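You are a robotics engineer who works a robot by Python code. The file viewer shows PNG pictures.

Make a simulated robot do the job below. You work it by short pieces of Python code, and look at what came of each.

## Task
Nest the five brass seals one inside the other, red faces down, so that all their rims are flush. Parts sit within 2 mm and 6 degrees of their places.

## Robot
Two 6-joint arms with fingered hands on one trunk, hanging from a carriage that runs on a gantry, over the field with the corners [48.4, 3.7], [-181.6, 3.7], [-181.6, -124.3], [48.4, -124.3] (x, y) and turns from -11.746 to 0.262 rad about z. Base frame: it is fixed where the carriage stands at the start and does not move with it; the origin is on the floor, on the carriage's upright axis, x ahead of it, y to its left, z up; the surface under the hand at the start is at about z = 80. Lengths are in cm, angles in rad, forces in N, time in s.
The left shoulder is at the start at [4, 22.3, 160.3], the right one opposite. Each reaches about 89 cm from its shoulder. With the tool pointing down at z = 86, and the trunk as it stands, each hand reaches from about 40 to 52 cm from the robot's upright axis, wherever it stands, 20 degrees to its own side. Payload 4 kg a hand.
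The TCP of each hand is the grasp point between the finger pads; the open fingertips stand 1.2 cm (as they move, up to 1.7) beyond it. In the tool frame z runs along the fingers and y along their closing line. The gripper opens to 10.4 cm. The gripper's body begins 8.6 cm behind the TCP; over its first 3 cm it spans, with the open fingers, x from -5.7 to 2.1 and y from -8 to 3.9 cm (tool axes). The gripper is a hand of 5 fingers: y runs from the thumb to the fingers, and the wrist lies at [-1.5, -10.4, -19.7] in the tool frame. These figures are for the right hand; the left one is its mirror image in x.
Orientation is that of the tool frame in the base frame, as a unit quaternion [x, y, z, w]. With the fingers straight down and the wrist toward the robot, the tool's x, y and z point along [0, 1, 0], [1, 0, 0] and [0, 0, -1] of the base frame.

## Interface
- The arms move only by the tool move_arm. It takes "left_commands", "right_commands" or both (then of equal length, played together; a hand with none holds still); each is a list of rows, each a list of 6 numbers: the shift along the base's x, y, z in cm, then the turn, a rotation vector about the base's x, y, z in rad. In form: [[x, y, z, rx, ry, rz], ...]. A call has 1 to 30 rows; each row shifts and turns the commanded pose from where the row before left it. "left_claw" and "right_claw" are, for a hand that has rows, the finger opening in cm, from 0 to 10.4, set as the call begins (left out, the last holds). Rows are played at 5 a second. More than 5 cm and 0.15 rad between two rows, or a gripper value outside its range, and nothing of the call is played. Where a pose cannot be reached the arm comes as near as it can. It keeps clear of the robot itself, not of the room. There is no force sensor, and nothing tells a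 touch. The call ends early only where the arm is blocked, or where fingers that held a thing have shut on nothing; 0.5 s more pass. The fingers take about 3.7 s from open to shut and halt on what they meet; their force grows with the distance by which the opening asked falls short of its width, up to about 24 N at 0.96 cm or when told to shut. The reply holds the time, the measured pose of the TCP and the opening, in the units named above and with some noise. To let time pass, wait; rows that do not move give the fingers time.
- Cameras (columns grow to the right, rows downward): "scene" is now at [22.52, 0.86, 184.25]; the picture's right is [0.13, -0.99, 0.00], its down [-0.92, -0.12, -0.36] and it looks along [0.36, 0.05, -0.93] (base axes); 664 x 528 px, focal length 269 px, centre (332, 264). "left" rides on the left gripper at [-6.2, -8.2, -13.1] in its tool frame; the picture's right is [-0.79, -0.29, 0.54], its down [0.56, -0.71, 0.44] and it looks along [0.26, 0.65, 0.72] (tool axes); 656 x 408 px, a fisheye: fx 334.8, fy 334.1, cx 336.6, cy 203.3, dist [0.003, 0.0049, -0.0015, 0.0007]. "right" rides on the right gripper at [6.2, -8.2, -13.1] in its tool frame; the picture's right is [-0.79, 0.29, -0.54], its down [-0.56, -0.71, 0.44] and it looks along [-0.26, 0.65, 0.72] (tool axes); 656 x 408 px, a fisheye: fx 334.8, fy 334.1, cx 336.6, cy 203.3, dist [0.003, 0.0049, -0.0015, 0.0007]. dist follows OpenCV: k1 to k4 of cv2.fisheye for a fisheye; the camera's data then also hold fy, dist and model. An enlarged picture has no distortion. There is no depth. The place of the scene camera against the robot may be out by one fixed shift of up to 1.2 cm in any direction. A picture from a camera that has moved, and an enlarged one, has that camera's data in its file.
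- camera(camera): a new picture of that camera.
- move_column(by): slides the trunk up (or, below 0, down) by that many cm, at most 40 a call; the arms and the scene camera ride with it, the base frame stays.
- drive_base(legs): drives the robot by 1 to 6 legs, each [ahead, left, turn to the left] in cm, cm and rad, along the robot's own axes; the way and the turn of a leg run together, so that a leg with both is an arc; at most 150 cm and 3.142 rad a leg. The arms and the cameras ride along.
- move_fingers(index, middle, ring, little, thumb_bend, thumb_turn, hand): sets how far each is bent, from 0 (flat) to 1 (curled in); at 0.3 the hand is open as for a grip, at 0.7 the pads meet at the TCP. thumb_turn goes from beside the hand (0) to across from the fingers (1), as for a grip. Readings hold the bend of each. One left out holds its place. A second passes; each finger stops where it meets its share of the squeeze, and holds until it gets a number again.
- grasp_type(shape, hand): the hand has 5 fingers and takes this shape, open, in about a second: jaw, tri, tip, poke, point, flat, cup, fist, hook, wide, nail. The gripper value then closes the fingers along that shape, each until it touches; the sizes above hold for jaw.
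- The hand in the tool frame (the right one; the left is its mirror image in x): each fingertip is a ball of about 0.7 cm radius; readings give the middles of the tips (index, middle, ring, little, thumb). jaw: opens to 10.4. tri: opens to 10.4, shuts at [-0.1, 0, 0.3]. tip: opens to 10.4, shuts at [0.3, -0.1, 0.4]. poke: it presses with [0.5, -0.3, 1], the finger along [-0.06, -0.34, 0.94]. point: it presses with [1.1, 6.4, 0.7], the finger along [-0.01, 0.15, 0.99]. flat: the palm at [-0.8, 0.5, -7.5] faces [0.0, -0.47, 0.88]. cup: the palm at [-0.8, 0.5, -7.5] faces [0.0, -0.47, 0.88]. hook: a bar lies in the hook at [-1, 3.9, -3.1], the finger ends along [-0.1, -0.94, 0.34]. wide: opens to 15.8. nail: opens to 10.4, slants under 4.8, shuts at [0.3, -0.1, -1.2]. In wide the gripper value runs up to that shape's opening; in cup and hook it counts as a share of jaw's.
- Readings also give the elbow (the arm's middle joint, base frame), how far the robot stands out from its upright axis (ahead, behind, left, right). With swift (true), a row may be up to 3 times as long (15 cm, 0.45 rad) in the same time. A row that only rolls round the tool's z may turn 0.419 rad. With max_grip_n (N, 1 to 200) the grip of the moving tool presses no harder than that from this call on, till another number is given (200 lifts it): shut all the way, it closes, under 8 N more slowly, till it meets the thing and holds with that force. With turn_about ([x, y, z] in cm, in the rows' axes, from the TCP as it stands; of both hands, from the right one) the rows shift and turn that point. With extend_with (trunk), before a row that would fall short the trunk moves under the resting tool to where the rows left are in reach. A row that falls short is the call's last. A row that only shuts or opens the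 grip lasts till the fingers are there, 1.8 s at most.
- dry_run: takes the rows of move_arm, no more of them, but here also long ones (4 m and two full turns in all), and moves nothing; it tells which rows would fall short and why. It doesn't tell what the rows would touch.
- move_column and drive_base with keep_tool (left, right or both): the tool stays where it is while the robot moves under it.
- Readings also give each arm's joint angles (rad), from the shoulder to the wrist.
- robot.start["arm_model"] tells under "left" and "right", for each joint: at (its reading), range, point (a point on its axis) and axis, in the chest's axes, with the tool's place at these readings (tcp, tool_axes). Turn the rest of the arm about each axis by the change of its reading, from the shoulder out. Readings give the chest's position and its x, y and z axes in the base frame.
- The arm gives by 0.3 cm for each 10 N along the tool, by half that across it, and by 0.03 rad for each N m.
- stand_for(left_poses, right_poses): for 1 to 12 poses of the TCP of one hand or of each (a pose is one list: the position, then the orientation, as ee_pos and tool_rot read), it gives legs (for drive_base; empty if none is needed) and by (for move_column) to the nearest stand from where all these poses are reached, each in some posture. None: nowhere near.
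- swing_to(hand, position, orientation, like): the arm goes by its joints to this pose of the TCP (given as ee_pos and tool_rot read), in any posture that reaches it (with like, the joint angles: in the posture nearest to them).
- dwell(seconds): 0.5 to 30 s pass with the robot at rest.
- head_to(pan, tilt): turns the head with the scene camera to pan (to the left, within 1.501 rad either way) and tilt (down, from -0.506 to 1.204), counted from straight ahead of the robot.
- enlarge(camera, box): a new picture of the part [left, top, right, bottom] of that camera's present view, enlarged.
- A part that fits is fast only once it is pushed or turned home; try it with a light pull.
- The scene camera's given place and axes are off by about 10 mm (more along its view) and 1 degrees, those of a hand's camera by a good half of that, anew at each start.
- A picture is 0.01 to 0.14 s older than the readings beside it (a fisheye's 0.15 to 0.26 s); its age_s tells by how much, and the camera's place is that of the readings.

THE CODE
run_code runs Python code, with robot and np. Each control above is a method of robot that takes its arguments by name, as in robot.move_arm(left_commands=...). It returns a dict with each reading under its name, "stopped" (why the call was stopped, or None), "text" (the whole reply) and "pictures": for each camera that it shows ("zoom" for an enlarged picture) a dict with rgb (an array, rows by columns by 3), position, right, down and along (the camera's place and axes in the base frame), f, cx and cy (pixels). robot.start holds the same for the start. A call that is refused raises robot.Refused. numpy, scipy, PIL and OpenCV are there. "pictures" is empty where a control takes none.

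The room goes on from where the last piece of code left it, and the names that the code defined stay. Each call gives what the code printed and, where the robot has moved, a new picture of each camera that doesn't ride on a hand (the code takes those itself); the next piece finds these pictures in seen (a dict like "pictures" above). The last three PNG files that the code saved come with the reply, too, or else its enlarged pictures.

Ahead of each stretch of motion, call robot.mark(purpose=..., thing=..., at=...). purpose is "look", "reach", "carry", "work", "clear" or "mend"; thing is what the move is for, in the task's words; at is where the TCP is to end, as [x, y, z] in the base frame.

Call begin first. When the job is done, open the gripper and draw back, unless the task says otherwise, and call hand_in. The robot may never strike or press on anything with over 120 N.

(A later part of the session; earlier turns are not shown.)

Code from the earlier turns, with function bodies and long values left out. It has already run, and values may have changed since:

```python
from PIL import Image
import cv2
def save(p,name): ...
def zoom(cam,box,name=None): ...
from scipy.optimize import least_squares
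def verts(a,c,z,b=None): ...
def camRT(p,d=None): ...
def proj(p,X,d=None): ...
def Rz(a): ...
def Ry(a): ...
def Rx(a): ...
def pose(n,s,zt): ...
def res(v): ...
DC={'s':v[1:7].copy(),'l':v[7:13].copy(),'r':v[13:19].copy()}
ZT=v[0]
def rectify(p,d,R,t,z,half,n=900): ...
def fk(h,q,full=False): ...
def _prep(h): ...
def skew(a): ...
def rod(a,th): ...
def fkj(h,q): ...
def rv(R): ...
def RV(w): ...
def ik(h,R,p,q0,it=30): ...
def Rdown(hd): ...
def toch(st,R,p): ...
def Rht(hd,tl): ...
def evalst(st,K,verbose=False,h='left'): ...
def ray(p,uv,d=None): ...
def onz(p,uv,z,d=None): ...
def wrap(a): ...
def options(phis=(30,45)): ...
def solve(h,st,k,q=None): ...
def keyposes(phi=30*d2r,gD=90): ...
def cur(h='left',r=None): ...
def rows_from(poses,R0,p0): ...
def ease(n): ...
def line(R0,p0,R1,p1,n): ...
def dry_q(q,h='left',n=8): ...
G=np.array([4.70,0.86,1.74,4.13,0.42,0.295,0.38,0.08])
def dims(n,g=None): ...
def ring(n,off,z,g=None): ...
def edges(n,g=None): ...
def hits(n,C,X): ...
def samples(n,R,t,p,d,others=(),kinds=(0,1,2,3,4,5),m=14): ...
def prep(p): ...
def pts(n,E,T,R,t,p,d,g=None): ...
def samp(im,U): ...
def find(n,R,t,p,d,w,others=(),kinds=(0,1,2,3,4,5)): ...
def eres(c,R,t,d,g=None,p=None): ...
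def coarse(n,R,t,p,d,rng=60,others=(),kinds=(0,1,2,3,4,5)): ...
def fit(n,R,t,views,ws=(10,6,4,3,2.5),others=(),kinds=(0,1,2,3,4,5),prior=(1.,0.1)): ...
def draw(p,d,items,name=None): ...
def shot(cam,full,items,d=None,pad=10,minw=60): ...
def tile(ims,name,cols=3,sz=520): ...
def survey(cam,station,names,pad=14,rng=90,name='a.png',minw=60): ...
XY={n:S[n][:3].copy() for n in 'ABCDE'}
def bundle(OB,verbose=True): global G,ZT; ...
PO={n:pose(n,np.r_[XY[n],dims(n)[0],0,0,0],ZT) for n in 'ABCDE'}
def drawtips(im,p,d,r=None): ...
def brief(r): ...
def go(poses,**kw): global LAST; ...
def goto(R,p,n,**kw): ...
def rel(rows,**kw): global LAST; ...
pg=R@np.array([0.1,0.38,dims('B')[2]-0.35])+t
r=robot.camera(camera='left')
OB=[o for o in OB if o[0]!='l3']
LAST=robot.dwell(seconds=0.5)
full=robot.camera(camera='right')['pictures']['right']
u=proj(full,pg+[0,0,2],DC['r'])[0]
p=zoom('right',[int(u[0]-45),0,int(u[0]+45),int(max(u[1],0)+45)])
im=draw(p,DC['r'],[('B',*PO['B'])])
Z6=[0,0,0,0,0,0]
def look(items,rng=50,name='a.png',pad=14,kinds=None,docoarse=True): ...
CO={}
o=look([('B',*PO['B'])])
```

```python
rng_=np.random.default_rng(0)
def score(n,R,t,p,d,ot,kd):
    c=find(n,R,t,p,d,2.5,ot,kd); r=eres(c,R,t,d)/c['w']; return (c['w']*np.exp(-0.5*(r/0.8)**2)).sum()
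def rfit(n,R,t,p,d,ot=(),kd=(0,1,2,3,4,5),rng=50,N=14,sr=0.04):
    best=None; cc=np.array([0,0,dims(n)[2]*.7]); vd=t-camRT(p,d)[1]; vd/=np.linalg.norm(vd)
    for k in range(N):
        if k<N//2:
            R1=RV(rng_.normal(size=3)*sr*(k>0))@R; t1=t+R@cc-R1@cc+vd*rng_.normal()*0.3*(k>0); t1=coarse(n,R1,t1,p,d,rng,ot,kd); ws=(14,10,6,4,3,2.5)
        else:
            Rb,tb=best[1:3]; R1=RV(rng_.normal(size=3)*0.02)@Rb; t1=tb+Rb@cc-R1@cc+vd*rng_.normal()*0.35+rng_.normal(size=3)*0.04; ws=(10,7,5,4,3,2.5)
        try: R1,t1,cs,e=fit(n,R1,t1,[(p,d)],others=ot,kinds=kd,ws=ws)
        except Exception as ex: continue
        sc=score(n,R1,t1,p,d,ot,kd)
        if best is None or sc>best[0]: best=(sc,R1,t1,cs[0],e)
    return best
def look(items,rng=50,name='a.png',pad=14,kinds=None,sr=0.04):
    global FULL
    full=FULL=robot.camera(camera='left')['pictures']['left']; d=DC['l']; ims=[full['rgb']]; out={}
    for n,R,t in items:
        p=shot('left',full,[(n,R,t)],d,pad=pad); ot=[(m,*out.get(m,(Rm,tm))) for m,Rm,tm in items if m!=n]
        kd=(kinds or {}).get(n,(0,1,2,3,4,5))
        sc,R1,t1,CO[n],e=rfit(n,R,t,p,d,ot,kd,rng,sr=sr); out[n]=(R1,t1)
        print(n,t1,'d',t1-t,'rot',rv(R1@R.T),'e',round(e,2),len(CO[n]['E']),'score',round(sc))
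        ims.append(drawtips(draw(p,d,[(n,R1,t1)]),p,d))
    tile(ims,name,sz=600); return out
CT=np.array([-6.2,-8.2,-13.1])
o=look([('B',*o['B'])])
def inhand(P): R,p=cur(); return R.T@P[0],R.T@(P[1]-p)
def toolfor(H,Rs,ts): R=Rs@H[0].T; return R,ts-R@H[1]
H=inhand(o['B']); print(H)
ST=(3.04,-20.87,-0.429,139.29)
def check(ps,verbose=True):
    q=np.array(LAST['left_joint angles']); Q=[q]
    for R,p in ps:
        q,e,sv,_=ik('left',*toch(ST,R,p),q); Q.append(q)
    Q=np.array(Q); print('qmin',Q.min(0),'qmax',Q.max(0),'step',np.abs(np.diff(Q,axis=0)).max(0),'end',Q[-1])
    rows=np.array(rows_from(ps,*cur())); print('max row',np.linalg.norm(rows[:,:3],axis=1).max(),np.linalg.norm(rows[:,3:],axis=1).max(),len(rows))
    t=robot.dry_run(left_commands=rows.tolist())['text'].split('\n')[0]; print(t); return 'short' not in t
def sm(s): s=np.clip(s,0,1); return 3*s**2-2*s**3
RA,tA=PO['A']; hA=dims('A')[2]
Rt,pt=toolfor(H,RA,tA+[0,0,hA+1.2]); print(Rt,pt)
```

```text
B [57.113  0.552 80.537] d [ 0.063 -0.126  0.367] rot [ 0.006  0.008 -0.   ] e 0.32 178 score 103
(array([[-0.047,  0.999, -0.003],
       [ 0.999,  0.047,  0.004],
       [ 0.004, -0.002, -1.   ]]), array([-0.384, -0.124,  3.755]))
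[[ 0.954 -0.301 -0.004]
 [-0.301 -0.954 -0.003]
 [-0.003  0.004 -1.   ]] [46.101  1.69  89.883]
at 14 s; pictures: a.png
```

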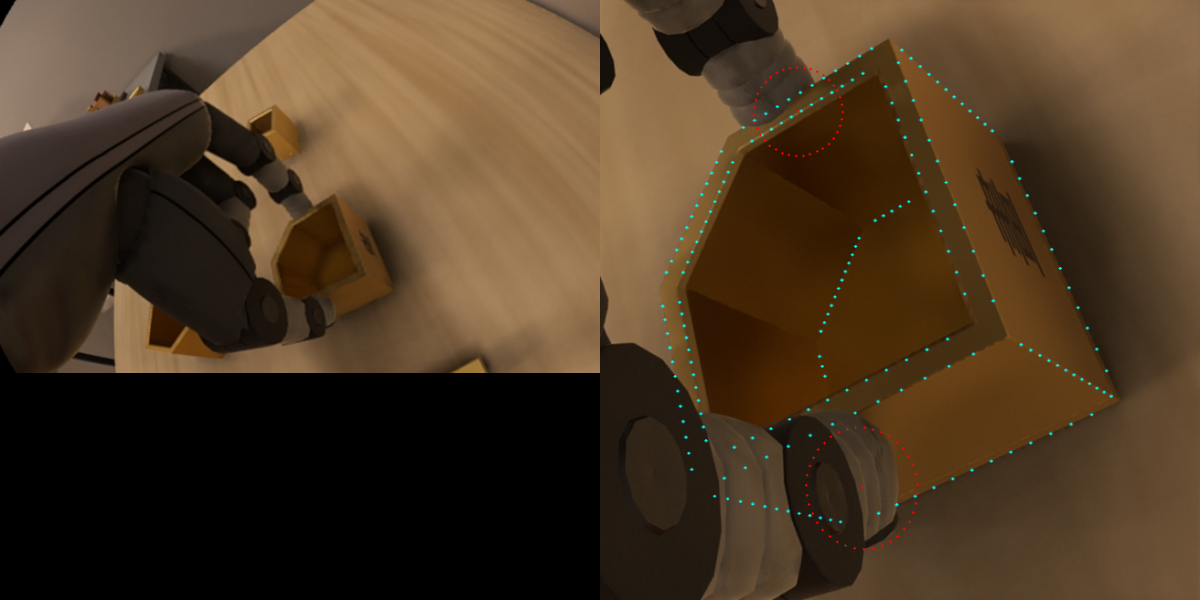

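```python
R0,p0=cur(); hd0=np.arctan2(R0[1,1],R0[0,1]); hd1=np.arctan2(Rt[1,1],Rt[0,1])
wts=np.r_[0,0.4,0.8,np.ones(23),0.7,0.3]; fr=np.cumsum(wts)/wts.sum(); n=len(fr)
Rres=rv(Rt@(Rz(hd1-hd0)@R0).T); ps=[]
for i,f_ in enumerate(fr):
    s=(i+1)/n; p=p0+(pt-p0)*sm((s-0.15)/0.8); p[2]=p0[2]+(pt[2]+1.2-p0[2])*sm(s/0.3)-1.2*sm((s-0.75)/0.25)
    ps.append((RV(Rres*f_)@Rz((hd1-hd0)*f_)@R0,p))
ps+=[ps[-1]]*2
if check(ps):
    robot.mark(purpose='carry',thing='second-largest brass seal',at=[float(pt[0]),float(pt[1]),86.2])
    go(ps)
    def held(H): R,p=cur(); return R@H[0],R@H[1]+p
    o=look([('B',*held(H)),('A',*PO['A'])])
    print(inhand(o['B']))
```

```text
qmin [-0.717  0.094  0.     1.351 -0.539 -1.738 -1.325] qmax [ 0.141  1.159  0.     2.121  1.535 -0.536  1.927] step [0.075 0.085 0.    0.085 0.196 0.157 0.24 ] end [-0.382  0.973  0.     1.932  1.529 -1.187 -1.325]
max row 1.201856211603631 0.13566991674335252 30
every row is in reach
t 16.8 stop stopped in row 10 (left hand): the held thing left the tool; the commanded pose is now the measured one [54.99, 0.82, 91.32] [0.53, 0.848, 0.003, 0.0] w 3.07 [-0.76, 2.43, 0.4] [-0.04, -2.56, 0.29] [-0.223, 0.258, 0.0, 1.953, -0.286, -1.356, 0.998] 139.29
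B [54.738  0.188 86.765] d [-0.321 -0.251 -0.798] rot [ 0.    -0.041 -0.106] e 0.45 31 score 17
A [45.87   2.031 80.495] d [0.113 0.118 0.131] rot [ 0.002  0.    -0.013] e 0.23 137 score 96
(array([[-0.152,  0.988,  0.017],
       [ 0.988,  0.153, -0.032],
       [-0.035,  0.012, -0.999]]), array([-0.472, -0.526,  4.55 ]))
at 17 s; pictures: scene, a.png
```

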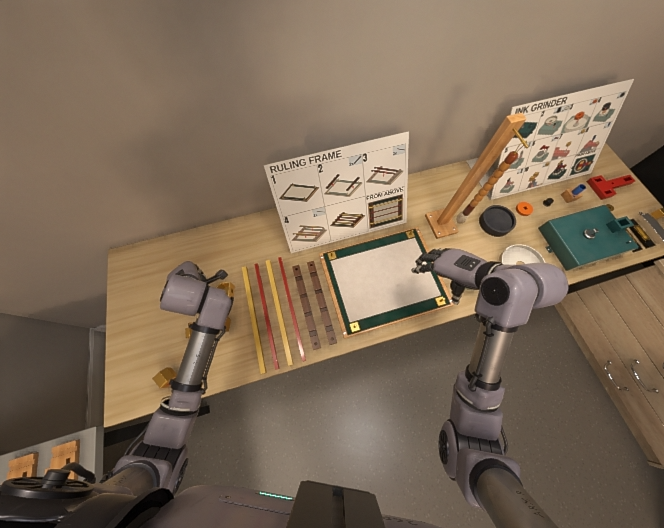

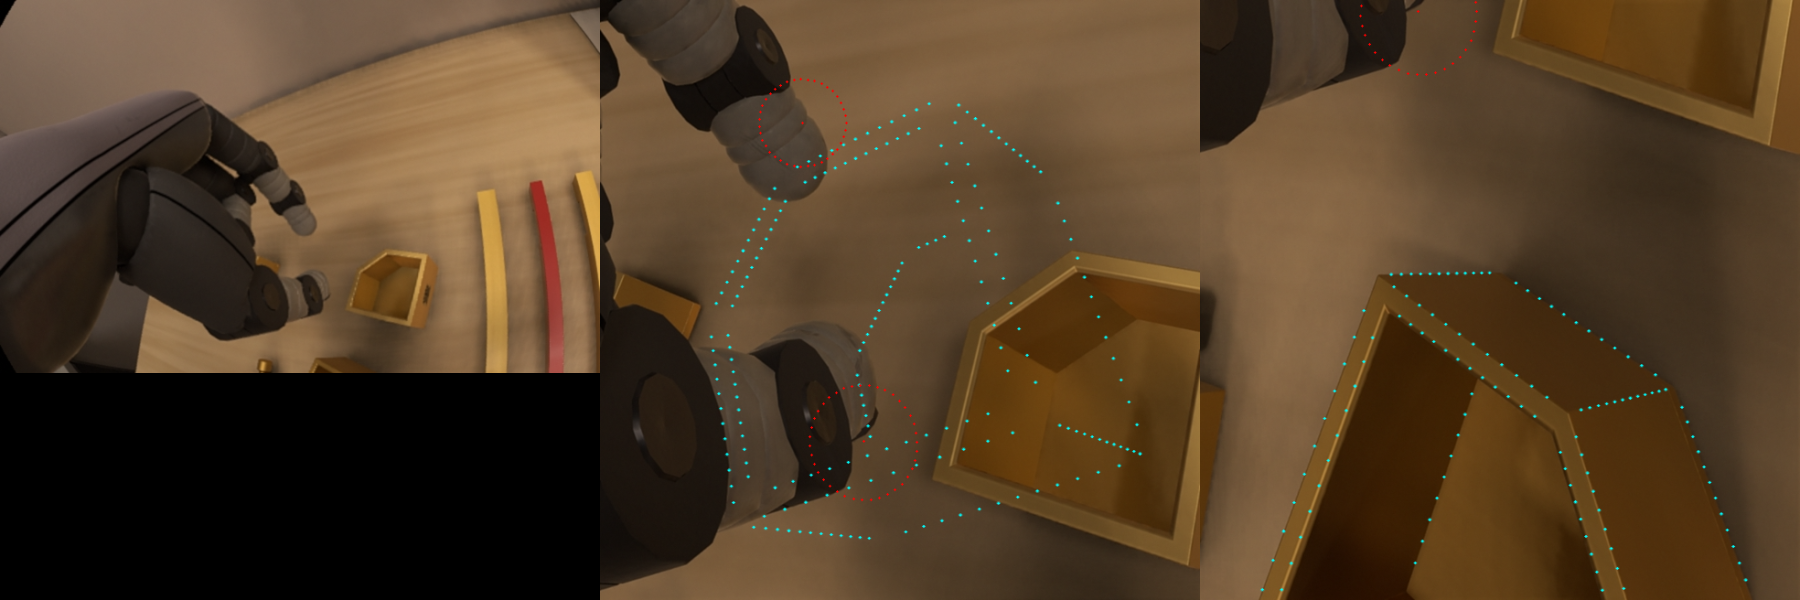

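```python
LAST=robot.dwell(seconds=0.5); brief(LAST); print(LAST['left_bend'])
full=robot.camera(camera='left')['pictures']['left']; save(full,'l.png')
k=656/600
P=np.array([onz(full,np.array(u)*k,ZT+4.15+.1,DC['l']) for u in [(417,327),(432,254),(388,251),(358,268),(346,309)]]); print(P)
def pose_from_top(n,P,idx=range(5)):
    L=ring(n,0,0)[list(idx),:2]; a=L-L.mean(0); b=P[:,:2]-P[:,:2].mean(0); yaw=np.arctan2((a[:,0]*b[:,1]-a[:,1]*b[:,0]).sum(),(a*b).sum())
    return Rz(yaw),np.r_[P[:,:2].mean(0)-Rz(yaw)[:2,:2]@L.mean(0),P[:,2].mean()-dims(n)[2]]
o=look([('B',*pose_from_top('B',P))]); print(rv(o['B'][0]))
p=zoom('left',[260,190,400,360]); Image.fromarray(drawtips(p['rgb'].copy(),p,DC['l'])).save('b.png')
```

```text
t 17.3 stop None [55.0, 0.85, 91.33] [0.528, 0.849, 0.002, 0.0] w 3.43 [-0.76, 2.43, 0.4] [0.02, -2.67, 0.31] [-0.222, 0.258, 0.0, 1.953, -0.286, -1.356, 1.002] 139.29
[0.57, 0.93, 0.95, 0.96, 0.56, 1.0]
[[51.813 -3.101 84.614]
 [56.411 -4.092 84.614]
 [56.966 -1.065 84.614]
 [55.942  1.128 84.614]
 [53.054  1.853 84.614]]
B [54.754 -0.897 80.413] d [ 0.067  0.249 -0.049] rot [-0.001  0.     0.012] e 0.24 216 score 146
[-0.001  0.    -0.229]
at 17 s; pictures: scene, l.png, a.png, b.png
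```

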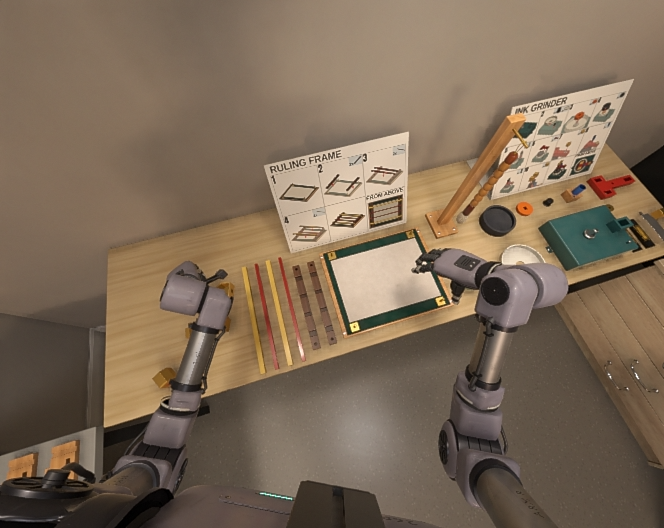

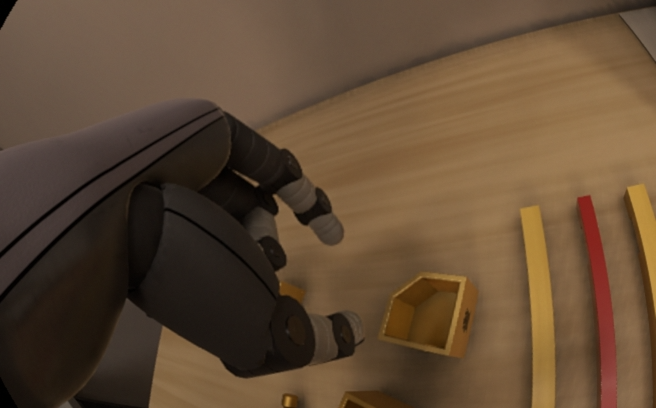

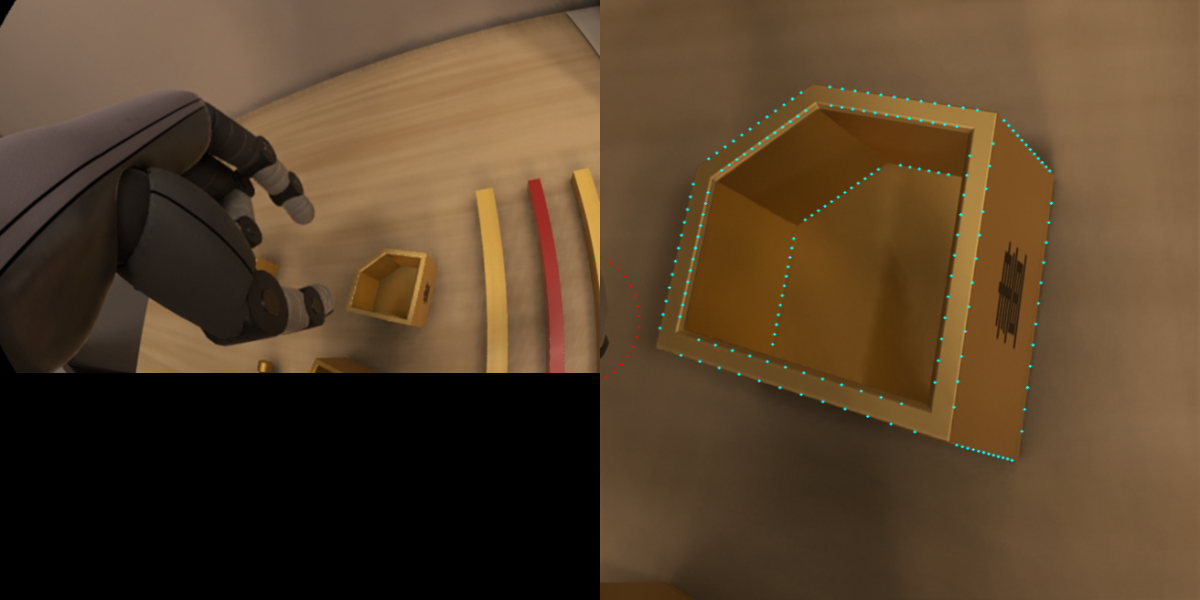

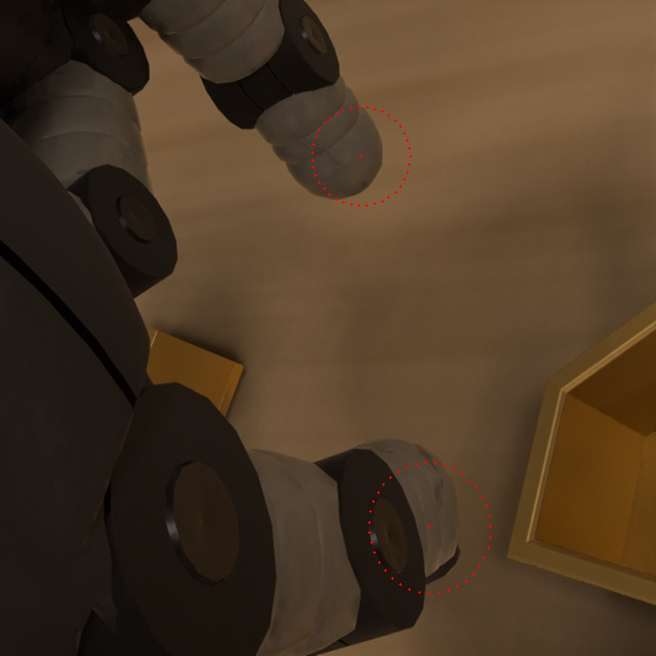

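```python
cB=CO['B']; oB=o['B']
survey('left','l4','A',rng=40)
bundle(OB)
PO={n:pose(n,np.r_[XY[n],dims(n)[0],0,0,0],ZT) for n in 'ABCDE'}
R,t,cs,e=fit('B',*oB,[(cB['p'],DC['l'])],ws=(2,))
sc,R,t,c,e=rfit('B',*oB,cB['p'],DC['l']); print(sc,t,rv(R),e); PO['B']=(R,t)
p=zoom('left',[260,190,400,360]); Image.fromarray(drawtips(p['rgb'].copy(),p,DC['l'])).save('b.png')
```

```text
A [45.893  1.948 80.498] [0.135 0.035 0.135] [ 0.001 -0.     0.001] 0.24 135
cost 372.3188134683615 4405 G [4.711 0.857 1.737 4.139 0.411 0.305 0.39  0.033] [0.01  0.002 0.004 0.011 0.003 0.001 0.003 0.007] zt 80.50020818387051 0.28508711526240993
{'A': array([45.886,  1.806, -1.921]), 'B': array([57.169,  0.577,  1.546]), 'C': array([32.728, 17.474,  0.561]), 'D': array([56.54 , 13.228,  2.849]), 'E': array([43.652, 10.937, -0.044])} [0.07  0.078 0.003]
{'s': array([-1.076,  0.879, -1.503,  0.008, -0.016, -0.007]), 'l': array([ 0.121, -0.134,  0.97 , -0.001, -0.004, -0.008]), 'r': array([-0.059, -0.504, -0.486,  0.004, -0.002,  0.001])} [0.163 0.138 0.201 0.002 0.002 0.003] [-0.101  0.028 -0.   ]
{'l0': array([ 0.001, -0.047,  0.013, -0.002,  0.003, -0.002]), 'l1': array([ 0.056,  0.105, -0.098,  0.002, -0.002, -0.   ]), 'l2': array([-0.097, -0.045,  0.024, -0.   , -0.   ,  0.   ]), 'l3': array([ 0.032, -0.066,  0.065,  0.   , -0.001,  0.001]), 'l4': array([ 0.011,  0.05 ,  0.018, -0.   ,  0.001,  0.   ]), 'r0': array([-0.001, -0.011, -0.011,  0.   , -0.   ,  0.   ]), 's0': array([-0.004,  0.003, -0.005,  0.   , -0.   , -0.   ])}
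145.9941979846759 [54.771 -1.01  80.479] [-0.001  0.    -0.227] 0.23475896002386398
at 17 s; pictures: a.png, b.png
```

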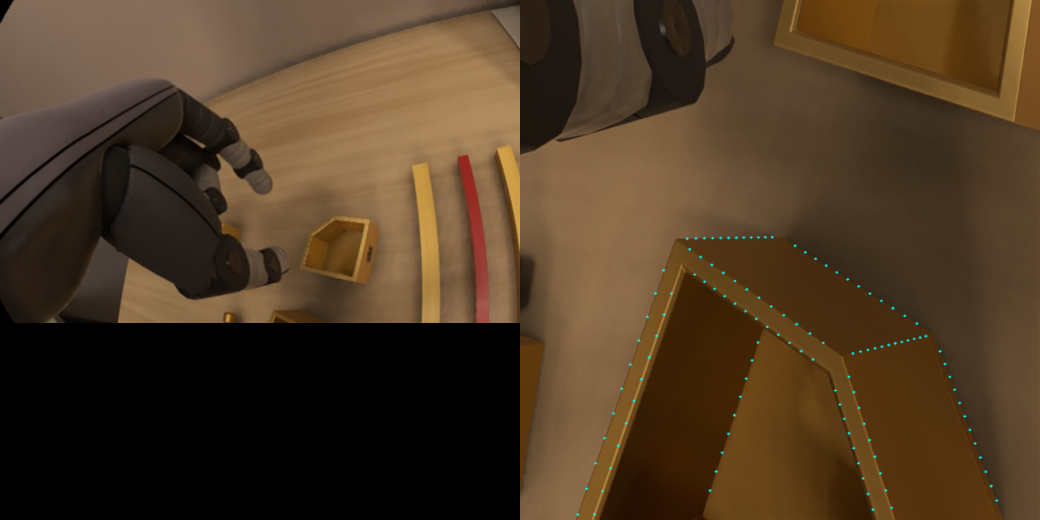

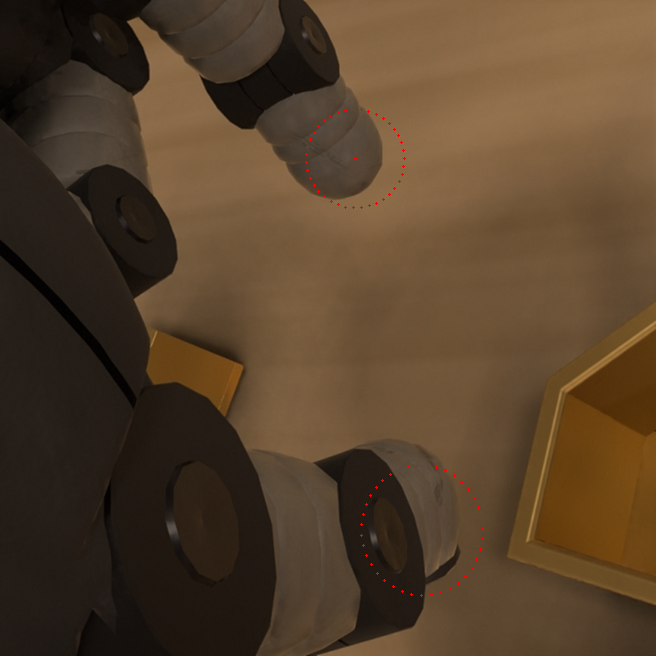

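```python
pLtip=p; LT=dict(LAST)
def circ(im,p,d,X,r=0.7):
    Rc,tc=camRT(p,d); v=(X-tc)/np.linalg.norm(X-tc); a=np.cross(v,[0,0,1]); a/=np.linalg.norm(a); b=np.cross(v,a)
    an=np.linspace(0,6.283,40); u=proj(p,np.r_[X+r*(np.outer(np.cos(an),a)+np.outer(np.sin(an),b)),[X]],d)
    for q in u: cv2.circle(im,(int(q[0]),int(q[1])),1,(255,0,0),-1)
    return u[-1]
pr1=zoom('right',[330,150,430,250]); pr2=zoom('right',[260,328,340,408]); R,t=cur('right'); ims=[]
for p in (pr1,pr2):
    im=p['rgb'].copy()
    for k in range(5): print(k,circ(im,p,DC['r'],R@np.array(LAST['right_fingertips'][k])+t))
    ims.append(im)
tile(ims,'a.png',sz=656)
```

```text
0 [114.799 273.408]
1 [269.675 394.502]
2 [462.59  485.387]
3 [770.937 585.806]
4 [-265.084 1671.544]
0 [ 654.916 -863.708]
1 [ 802.555 -748.272]
2 [ 986.456 -661.634]
3 [1280.395 -565.908]
4 [292.784 469.097]
at 17 s; pictures: a.png
```

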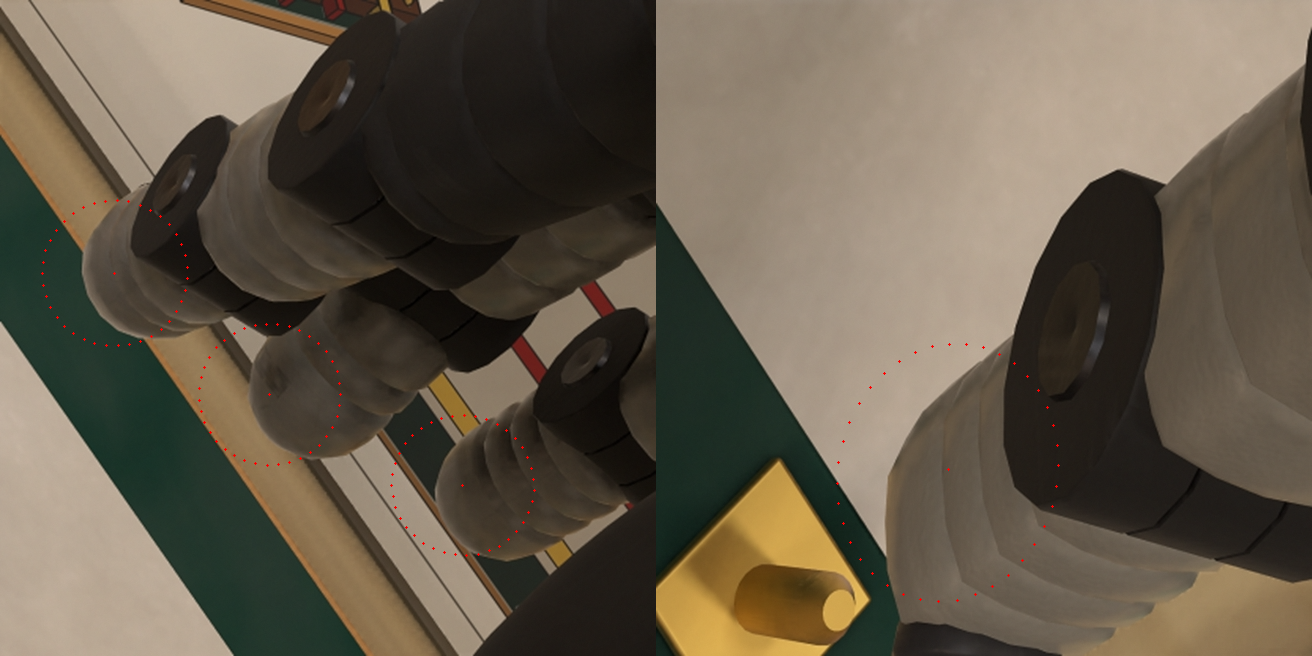

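```python
Rr_,tr_=cur('right'); Rl_,tl_=cur('left',LT)
TIPS=[(pr1,'r',Rr_@np.array(LAST['right_fingertips'][k])+tr_,uv) for k,uv in enumerate([(157,268),(318,390),(505,490)])]
TIPS+=[(pLtip,'l',Rl_@np.array(LT['left_fingertips'][0])+tl_,(335,150)),(pLtip,'l',Rl_@np.array(LT['left_fingertips'][4])+tl_,(398,510))]
def bundle(OB):
    global G,ZT
    sts=sorted({o[0] for o in OB}); m=sum(len(o[2]['E']) for o in OB)
    def un(v):
        return v[:8],v[8],{n:v[9+3*i:12+3*i] for i,n in enumerate('ABCDE')},{c:v[24+6*i:30+6*i] for i,c in enumerate('slr')},v[42:45],{s:v[45+6*i:51+6*i] for i,s in enumerate(sts)}
    def res(v,rob=True):
        g,zt,xy,dc,bo,sd=un(v); out=[]
        for s,c,co in OB:
            n=co['n']; R,t=pose(n,np.r_[xy[n],dims(n,g)[0],0,0,0],zt)
            if s[1:]=='0': R=Rz(bo[2])@R; t=Rz(bo[2])@t+[bo[0],bo[1],0]
            r=eres(co,R,t,dc[c]+sd[s],g); out.append(0.6*(np.sign(r)*np.sqrt(np.log1p((r/0.7)**2))*0.7 if rob else r))
        out+=[dc['s'][:3]/1.0,dc['s'][3:]/0.012,bo/[.1,.1,.002]]
        for c in 'lr': out+=[dc[c][:3]/[.4,.4,.8],dc[c][3:]/0.007]
        for s in sts: out+=[sd[s][:3]/0.06,sd[s][3:]/0.002]
        for p,c,X,uv in TIPS: out.append((proj(p,X,dc[c])[0]-uv)/p['f']*17/0.12)
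        return np.concatenate(out)
    v0=np.r_[G,ZT,np.concatenate([XY[n] for n in 'ABCDE']),DC['s'],DC['l'],DC['r'],np.zeros(3+6*len(sts))]
    v0=least_squares(lambda v:res(v,False),v0,max_nfev=8).x
    f=least_squares(res,v0,max_nfev=25); g,zt,xy,dc,bo,sd=un(f.x); sg=un(np.sqrt(np.diag(np.linalg.inv(f.jac.T@f.jac))))
    G=g.copy(); ZT=zt; XY.update(xy); DC.update(dc)
    print('cost',f.cost,len(f.fun),'G',g,'zt',zt,sg[1]); print(xy,sg[2]['A']); print(dc,sg[3]['l'],bo); print(sd,f.fun[-10:])
def recal(P,p,d0,d1):
    R0,t0=camRT(p,d0); R1,t1=camRT(p,d1); return R1@R0.T@P[0],R1@R0.T@(P[1]-t0)+t1
d0=DC['l'].copy(); PB=PO['B']; bundle(OB)
PO={n:pose(n,np.r_[XY[n],dims(n)[0],0,0,0],ZT) for n in 'ABCDE'}; PO['B']=recal(PB,cB['p'],d0,DC['l']); print(PO['B'])
```

```text
cost 145.3010154437292 4415 G [4.71  0.856 1.737 4.143 0.412 0.305 0.391 0.034] zt 79.99752536286556 0.1233639359483486
{'A': array([45.891,  1.786, -1.92 ]), 'B': array([57.172,  0.564,  1.547]), 'C': array([32.725, 17.436,  0.561]), 'D': array([56.536, 13.21 ,  2.85 ]), 'E': array([43.652, 10.912, -0.044])} [0.059 0.07  0.003]
{'s': array([-1.089,  1.01 , -0.975,  0.008, -0.017, -0.008]), 'l': array([ 0.394,  0.083,  1.331, -0.001, -0.004, -0.009]), 'r': array([-0.393, -0.42 , -0.105,  0.005, -0.002, -0.001])} [0.068 0.062 0.098 0.002 0.002 0.002] [-0.049  0.065  0.   ]
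{'l0': array([ 0.001, -0.026,  0.021, -0.001,  0.001, -0.002]), 'l1': array([ 0.044,  0.067, -0.078,  0.001, -0.002,  0.   ]), 'l2': array([-0.089, -0.04 ,  0.024,  0.   , -0.   ,  0.001]), 'l3': array([ 0.022, -0.061,  0.055,  0.001, -0.001,  0.001]), 'l4': array([ 0.019,  0.028,  0.006, -0.   ,  0.001, -0.   ]), 'r0': array([ 0.012,  0.015, -0.003, -0.   ,  0.   ,  0.   ]), 's0': array([-0.004,  0.004, -0.004,  0.   , -0.   , -0.   ])} [-0.273 -0.253 -0.58  -0.124  0.015 -0.591  0.141 -0.661  0.175  1.421]
(array([[ 0.975,  0.224,  0.001],
       [-0.224,  0.975,  0.001],
       [-0.   , -0.001,  1.   ]]), array([54.761, -1.012, 79.975]))
at 17 s; pictures: none, as the robot has not moved
```

```python
R,t=PO['B']; yB=rv(R)[2]; PO['B']=(Rz(yB),np.r_[t[:2],ZT]); R,t=PO['B']
pg=R@np.array([-0.77,0.15,dims('B')[2]-0.55])+t; Rg=Rdown(yB+np.pi/2)
robot.mark(purpose='mend',thing='second-largest brass seal',at=list(map(float,pg)))
LAST=robot.grasp_type(shape='tri',hand='left'); print(LAST['left_fingertips'])
R0,p0=cur(); n=11; w=rv(Rg@R0.T); fr=np.cumsum([.6,1,1,1,1,1,1,.6,.2,0,0]); fr/=fr[-1]
ps=[(RV(w*fr[i])@R0,np.r_[p0[:2]+(pg-p0)[:2]*fr[i],p0[2]+(pg[2]-p0[2])*sm(((i+1)/n-0.15)/0.85)]) for i in range(n)]
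ps+=[ps[-1]]*2
if check(ps):
    go(ps,left_claw=6.2); print(pg,LAST['left_fingertips'])
    def drawtips(im,p,d,r=None):
        r=r or LAST; R,t=cur('left',r)
        for k in (0,1,4): circ(im,p,d,R@np.array(r['left_fingertips'][k])+t)
        return im
    o=look([('B',*PO['B'])])
    def tipsin(P): R,t=cur(); return (np.array(LAST['left_fingertips'])[[0,1,4]]@R.T+t-P[1])@P[0]
    print(tipsin(o['B']))
```

```text
[[-1.05, 5.76, 0.29], [0.99, 5.24, 0.45], [2.61, -0.72, -5.53], [4.17, -0.99, -6.24], [0.05, -5.87, 0.26]]
qmin [-0.222  0.042  0.     1.473 -0.592 -1.665  1.002] qmax [ 0.022  0.258  0.     1.953 -0.286 -1.356  1.775] step [0.034 0.043 0.    0.075 0.069 0.06  0.116] end [ 0.022  0.042  0.     1.473 -0.59  -1.629  1.775]
max row 1.257619961725028 0.11979285225904159 13
every row is in reach
t 21.0 stop None [54.04, -0.76, 83.55] [0.115, 0.993, 0.0, 0.003] w 6.2 [-0.89, 3.78, 0.4] [-0.03, -3.8, 0.34] [0.021, 0.044, 0.0, 1.471, -0.59, -1.621, 1.775] 139.29
[54.044 -0.693 83.59 ] [[-0.89, 3.78, 0.4], [0.99, 3.77, 0.44], [2.68, -0.78, -5.64], [4.19, -0.95, -6.22], [-0.03, -3.8, 0.34]]
B [54.732 -1.162 79.857] d [-0.029 -0.151 -0.141] rot [-0.001  0.002 -0.001] e 0.28 200 score 132
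[[ 0.131  4.007  3.309]
 [-1.748  4.002  3.254]
 [-0.751 -3.571  3.342]]
at 21 s; pictures: scene, a.png
```

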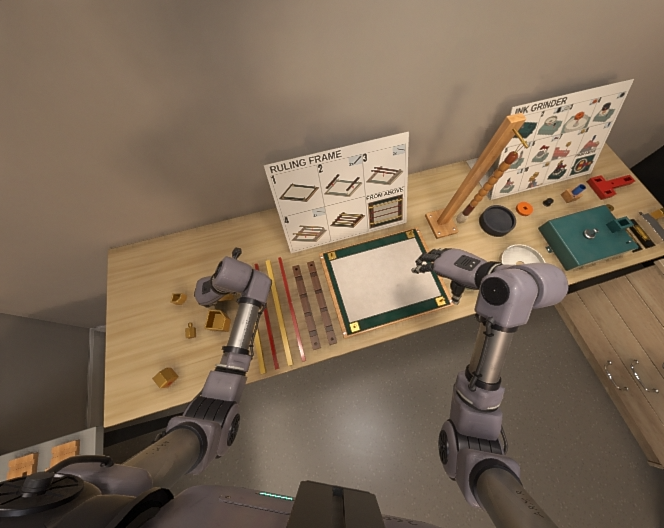

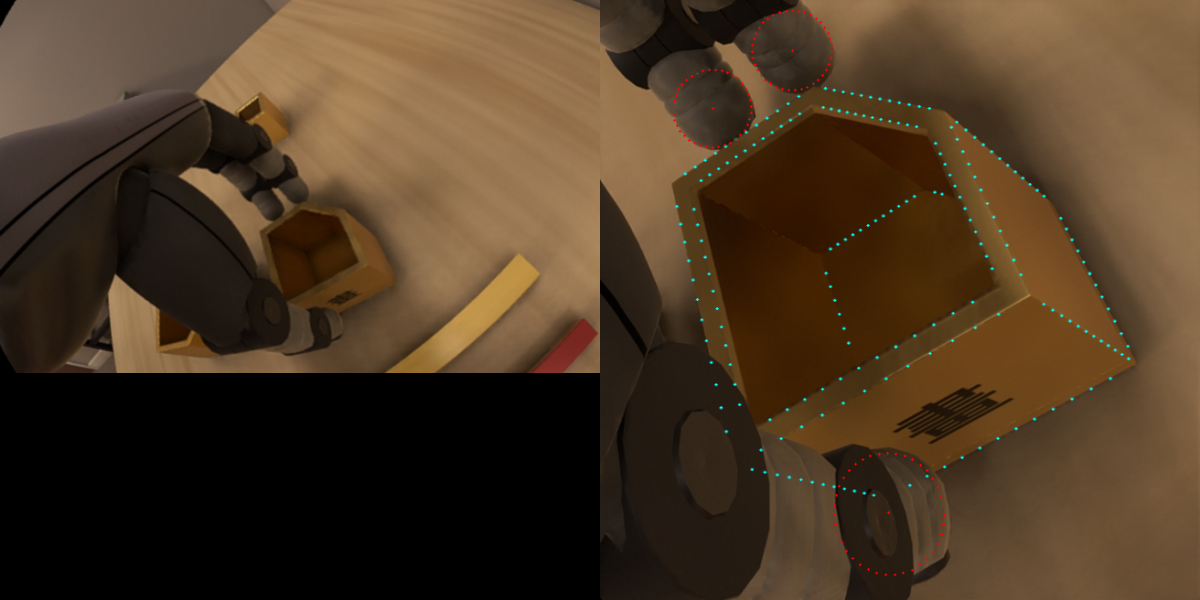

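```python
rel([[-0.06,-0.1,-0.12,0,0,0]]+[Z6]*6,left_claw=0,max_grip_n=16)
o=look([('B',*o['B'])]); print(tipsin(o['B'])); H=inhand(o['B']); print(H)
```

```text
t 22.9 stop None [53.96, -0.81, 83.42] [0.116, 0.993, 0.0, 0.003] w 3.91 [-0.85, 2.55, 0.47] [0.0, -3.04, 0.23] [0.023, 0.04, 0.0, 1.466, -0.593, -1.618, 1.777] 139.29
B [54.696 -1.124 80.003] d [-0.036  0.038  0.147] rot [ 0.002 -0.002  0.006] e 0.33 203 score 131
[[ 0.09   2.686  2.953]
 [-1.811  2.726  3.02 ]
 [-0.821 -2.895  3.184]]
(array([[-1.   ,  0.011, -0.007],
       [ 0.011,  1.   ,  0.   ],
       [ 0.007,  0.   , -1.   ]]), array([-0.768, -0.138,  3.421]))
at 23 s; pictures: scene, a.png
```

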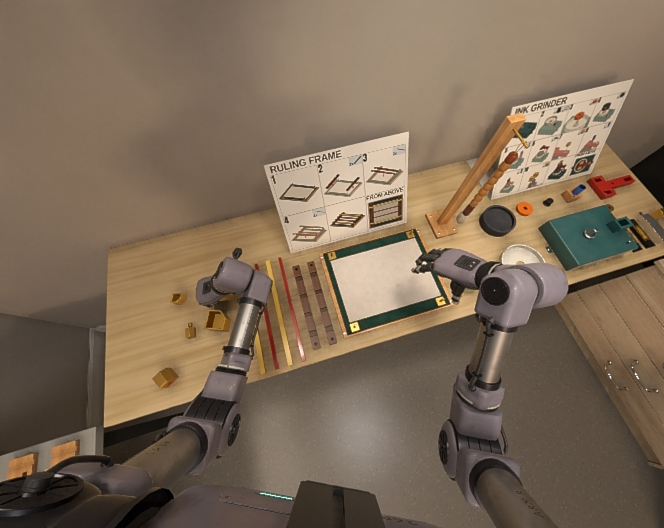

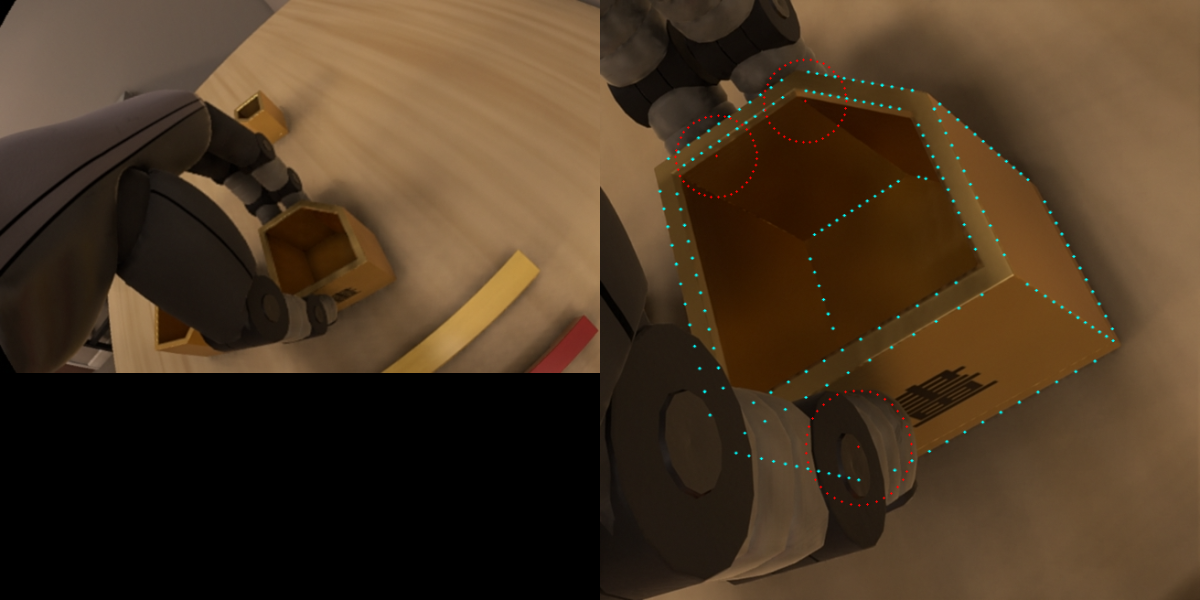

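```python
RA,tA=PO['A']; hA=dims('A')[2]
Rt,pt=toolfor(H,RA,tA+[0,0,hA+1.0])
robot.mark(purpose='carry',thing='second-largest brass seal',at=[float(pt[0]),float(pt[1]),86.0])
rel([[0,0,.4,0,0,0],[0,0,.7,0,0,0],[0,0,.4,0,0,0],Z6,Z6])
o=look([('B',*held(H))]); print(tipsin(o['B'])); H=inhand(o['B']); print(H)
```

```text
t 24.0 stop None [53.93, -0.78, 84.84] [0.116, 0.993, 0.0, 0.002] w 3.86 [-0.85, 2.55, 0.47] [0.0, -3.04, 0.23] [0.017, 0.04, 0.0, 1.52, -0.593, -1.66, 1.749] 139.29
B [54.583 -1.232 81.371] d [-0.076 -0.139 -0.051] rot [0.    0.026 0.002] e 0.28 203 score 131
[[ 0.062  2.822  3.022]
 [-1.839  2.865  3.04 ]
 [-0.865 -2.759  3.199]]
(array([[-0.999,  0.013, -0.032],
       [ 0.013,  1.   ,  0.006],
       [ 0.033,  0.006, -0.999]]), array([-0.726, -0.291,  3.472]))
at 24 s; pictures: scene, a.png
```

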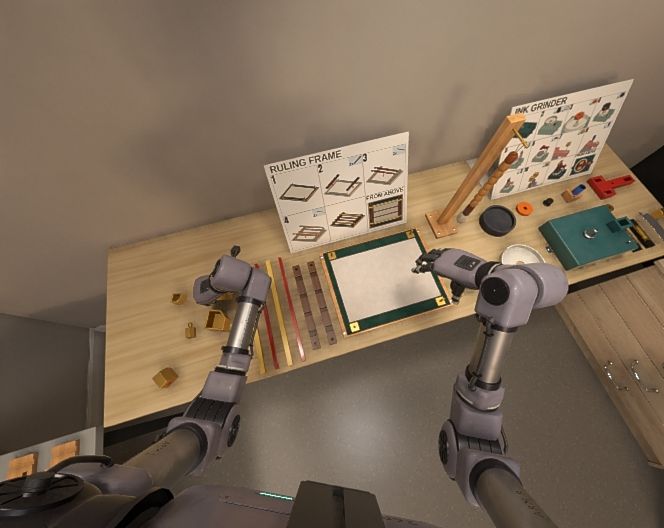

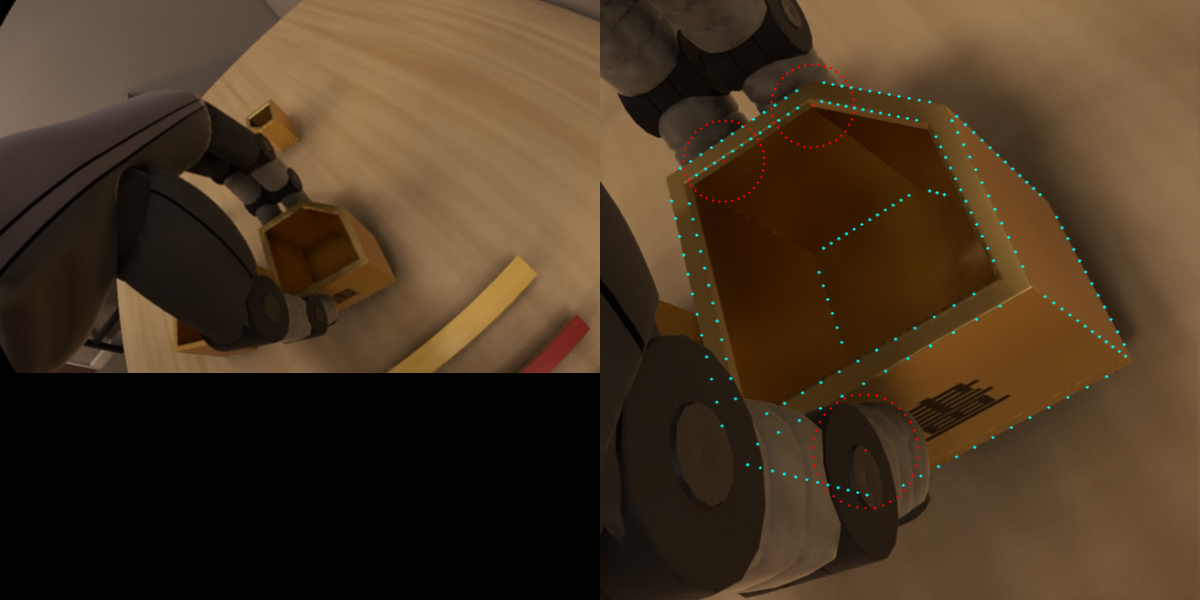

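```python
Rt,pt=toolfor(H,RA,tA+[0,0,hA+1.0])
R0,p0=cur(); w=rv(Rt@R0.T); wts=np.r_[0.5,np.ones(11),0.7,0.3]; fr=np.cumsum(wts)/wts.sum(); n=len(fr); ps=[]
for i,f_ in enumerate(fr):
    s=(i+1)/n; p=p0+(pt-p0)*sm((s-0.2)/0.8); p[2]=p0[2]+(pt[2]+0.6-p0[2])*sm(s/0.42)-0.6*sm((s-0.7)/0.3)
    ps.append((RV(w*f_)@R0,p))
ps+=[ps[-1]]*2
if check(ps):
    go(ps)
    o=look([('B',*held(H)),('A',*PO['A'])]); H=inhand(o['B']); print(H)
    def relpose(o,a,b):
        R=o[b][0].T@o[a][0]; t=o[b][0].T@(o[a][1]-o[b][1])-[0,0,dims(b)[2]]; print('rel pos',t,'rot',rv(R)); return R,t
    relpose(o,'B','A')
```

```text
qmin [-0.717  0.04   0.     1.52  -0.6   -1.66   0.605] qmax [ 0.017  0.672  0.     2.125  0.171 -0.723  1.749] step [0.074 0.088 0.    0.084 0.086 0.104 0.127] end [-0.717  0.672  0.     2.119  0.171 -0.723  0.605]
max row 1.186064641428115 0.13603176690087973 16
every row is in reach
t 27.5 stop None [46.42, 2.44, 89.11] [0.821, 0.571, -0.008, 0.012] w 3.86 [-0.85, 2.55, 0.47] [0.0, -3.04, 0.23] [-0.71, 0.661, 0.0, 2.119, 0.162, -0.731, 0.604] 139.29
B [46.042  1.918 85.686] d [0.145 0.157 0.03 ] rot [ 0.004  0.001 -0.005] e 0.35 197 score 127
A [46.109  1.935 80.163] d [0.218 0.149 0.165] rot [ 0.002 -0.002 -0.001] e 0.18 134 score 93
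(array([[-0.999,  0.008, -0.036],
       [ 0.008,  1.   ,  0.008],
       [ 0.036,  0.008, -0.999]]), array([-0.529, -0.209,  3.437]))
rel pos [ 0.023 -0.051  0.968] rot [0.001 0.006 0.003]
at 28 s; pictures: scene, a.png
```

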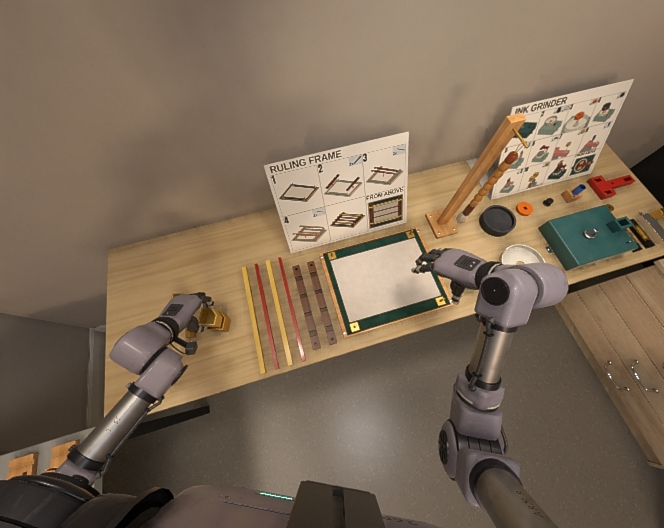

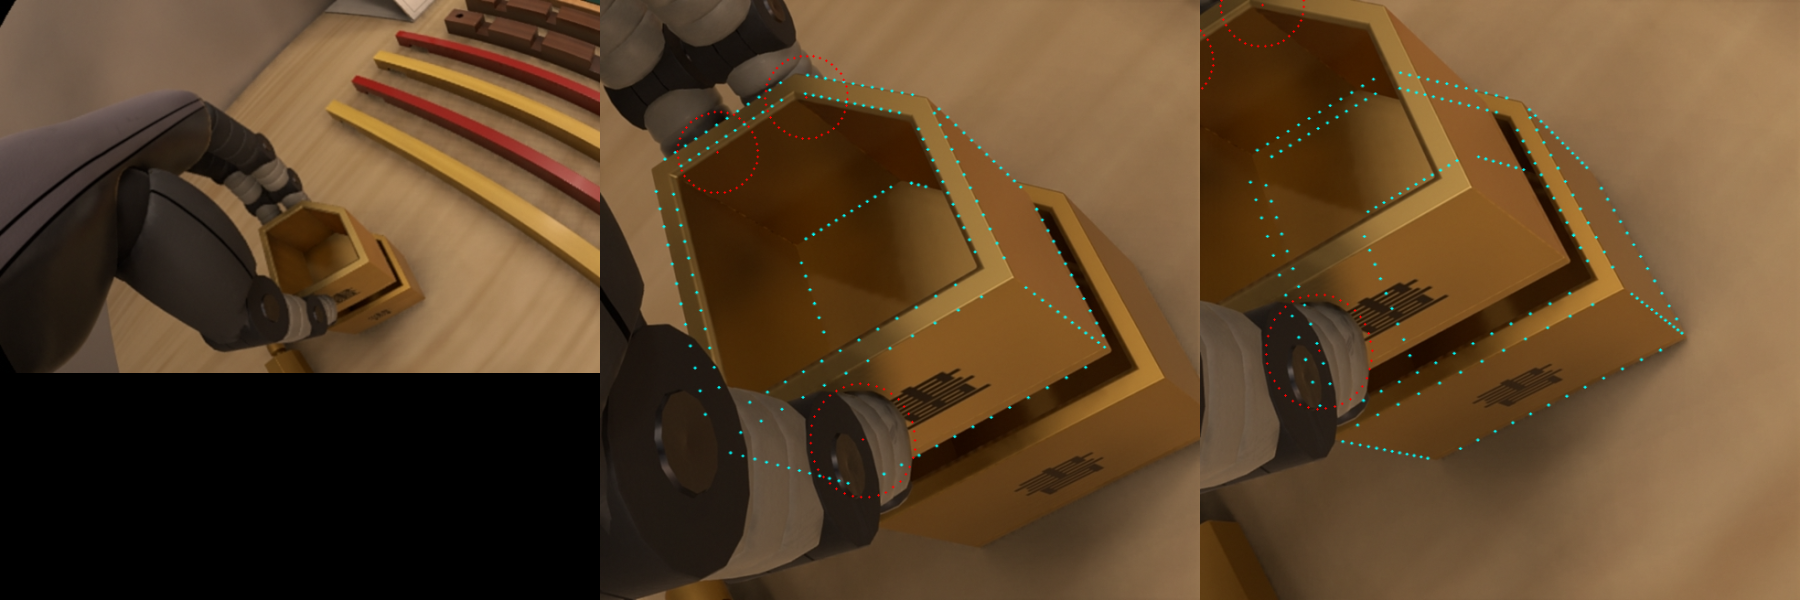

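```python
c=-RA@np.array([0.023,-0.051,0])
rel([[c[0],c[1],-0.35,0,0,0]]+[[0,0,-0.3,0,0,0]]*4+[[0,0,-0.45,0,0,0]]*3+[[0,0,-0.15,0,0,0],Z6,Z6])
o=look([('B',*held(H)),('A',*o['A'])]); print(inhand(o['B'])); relpose(o,'B','A')
```

```text
t 29.8 stop None [46.58, 2.44, 86.14] [0.82, 0.572, -0.009, 0.011] w 3.9 [-0.75, 2.5, 0.4] [0.14, -3.14, 0.36] [-0.649, 0.564, 0.0, 2.03, 0.188, -0.707, 0.478] 139.29
B [46.033  1.977 82.642] d [-0.16   0.059 -0.075] rot [-0.006 -0.011 -0.012] e 0.44 139 score 97
A [45.979  1.973 79.986] d [-0.13   0.038 -0.177] rot [-0.002  0.001 -0.008] e 0.17 115 score 79
(array([[-0.999, -0.005, -0.034],
       [-0.004,  1.   , -0.004],
       [ 0.034, -0.004, -0.999]]), array([-0.527, -0.38 ,  3.51 ]))
rel pos [-0.026  0.052 -1.899] rot [0.011 0.005 0.001]
at 30 s; pictures: scene, a.png
```

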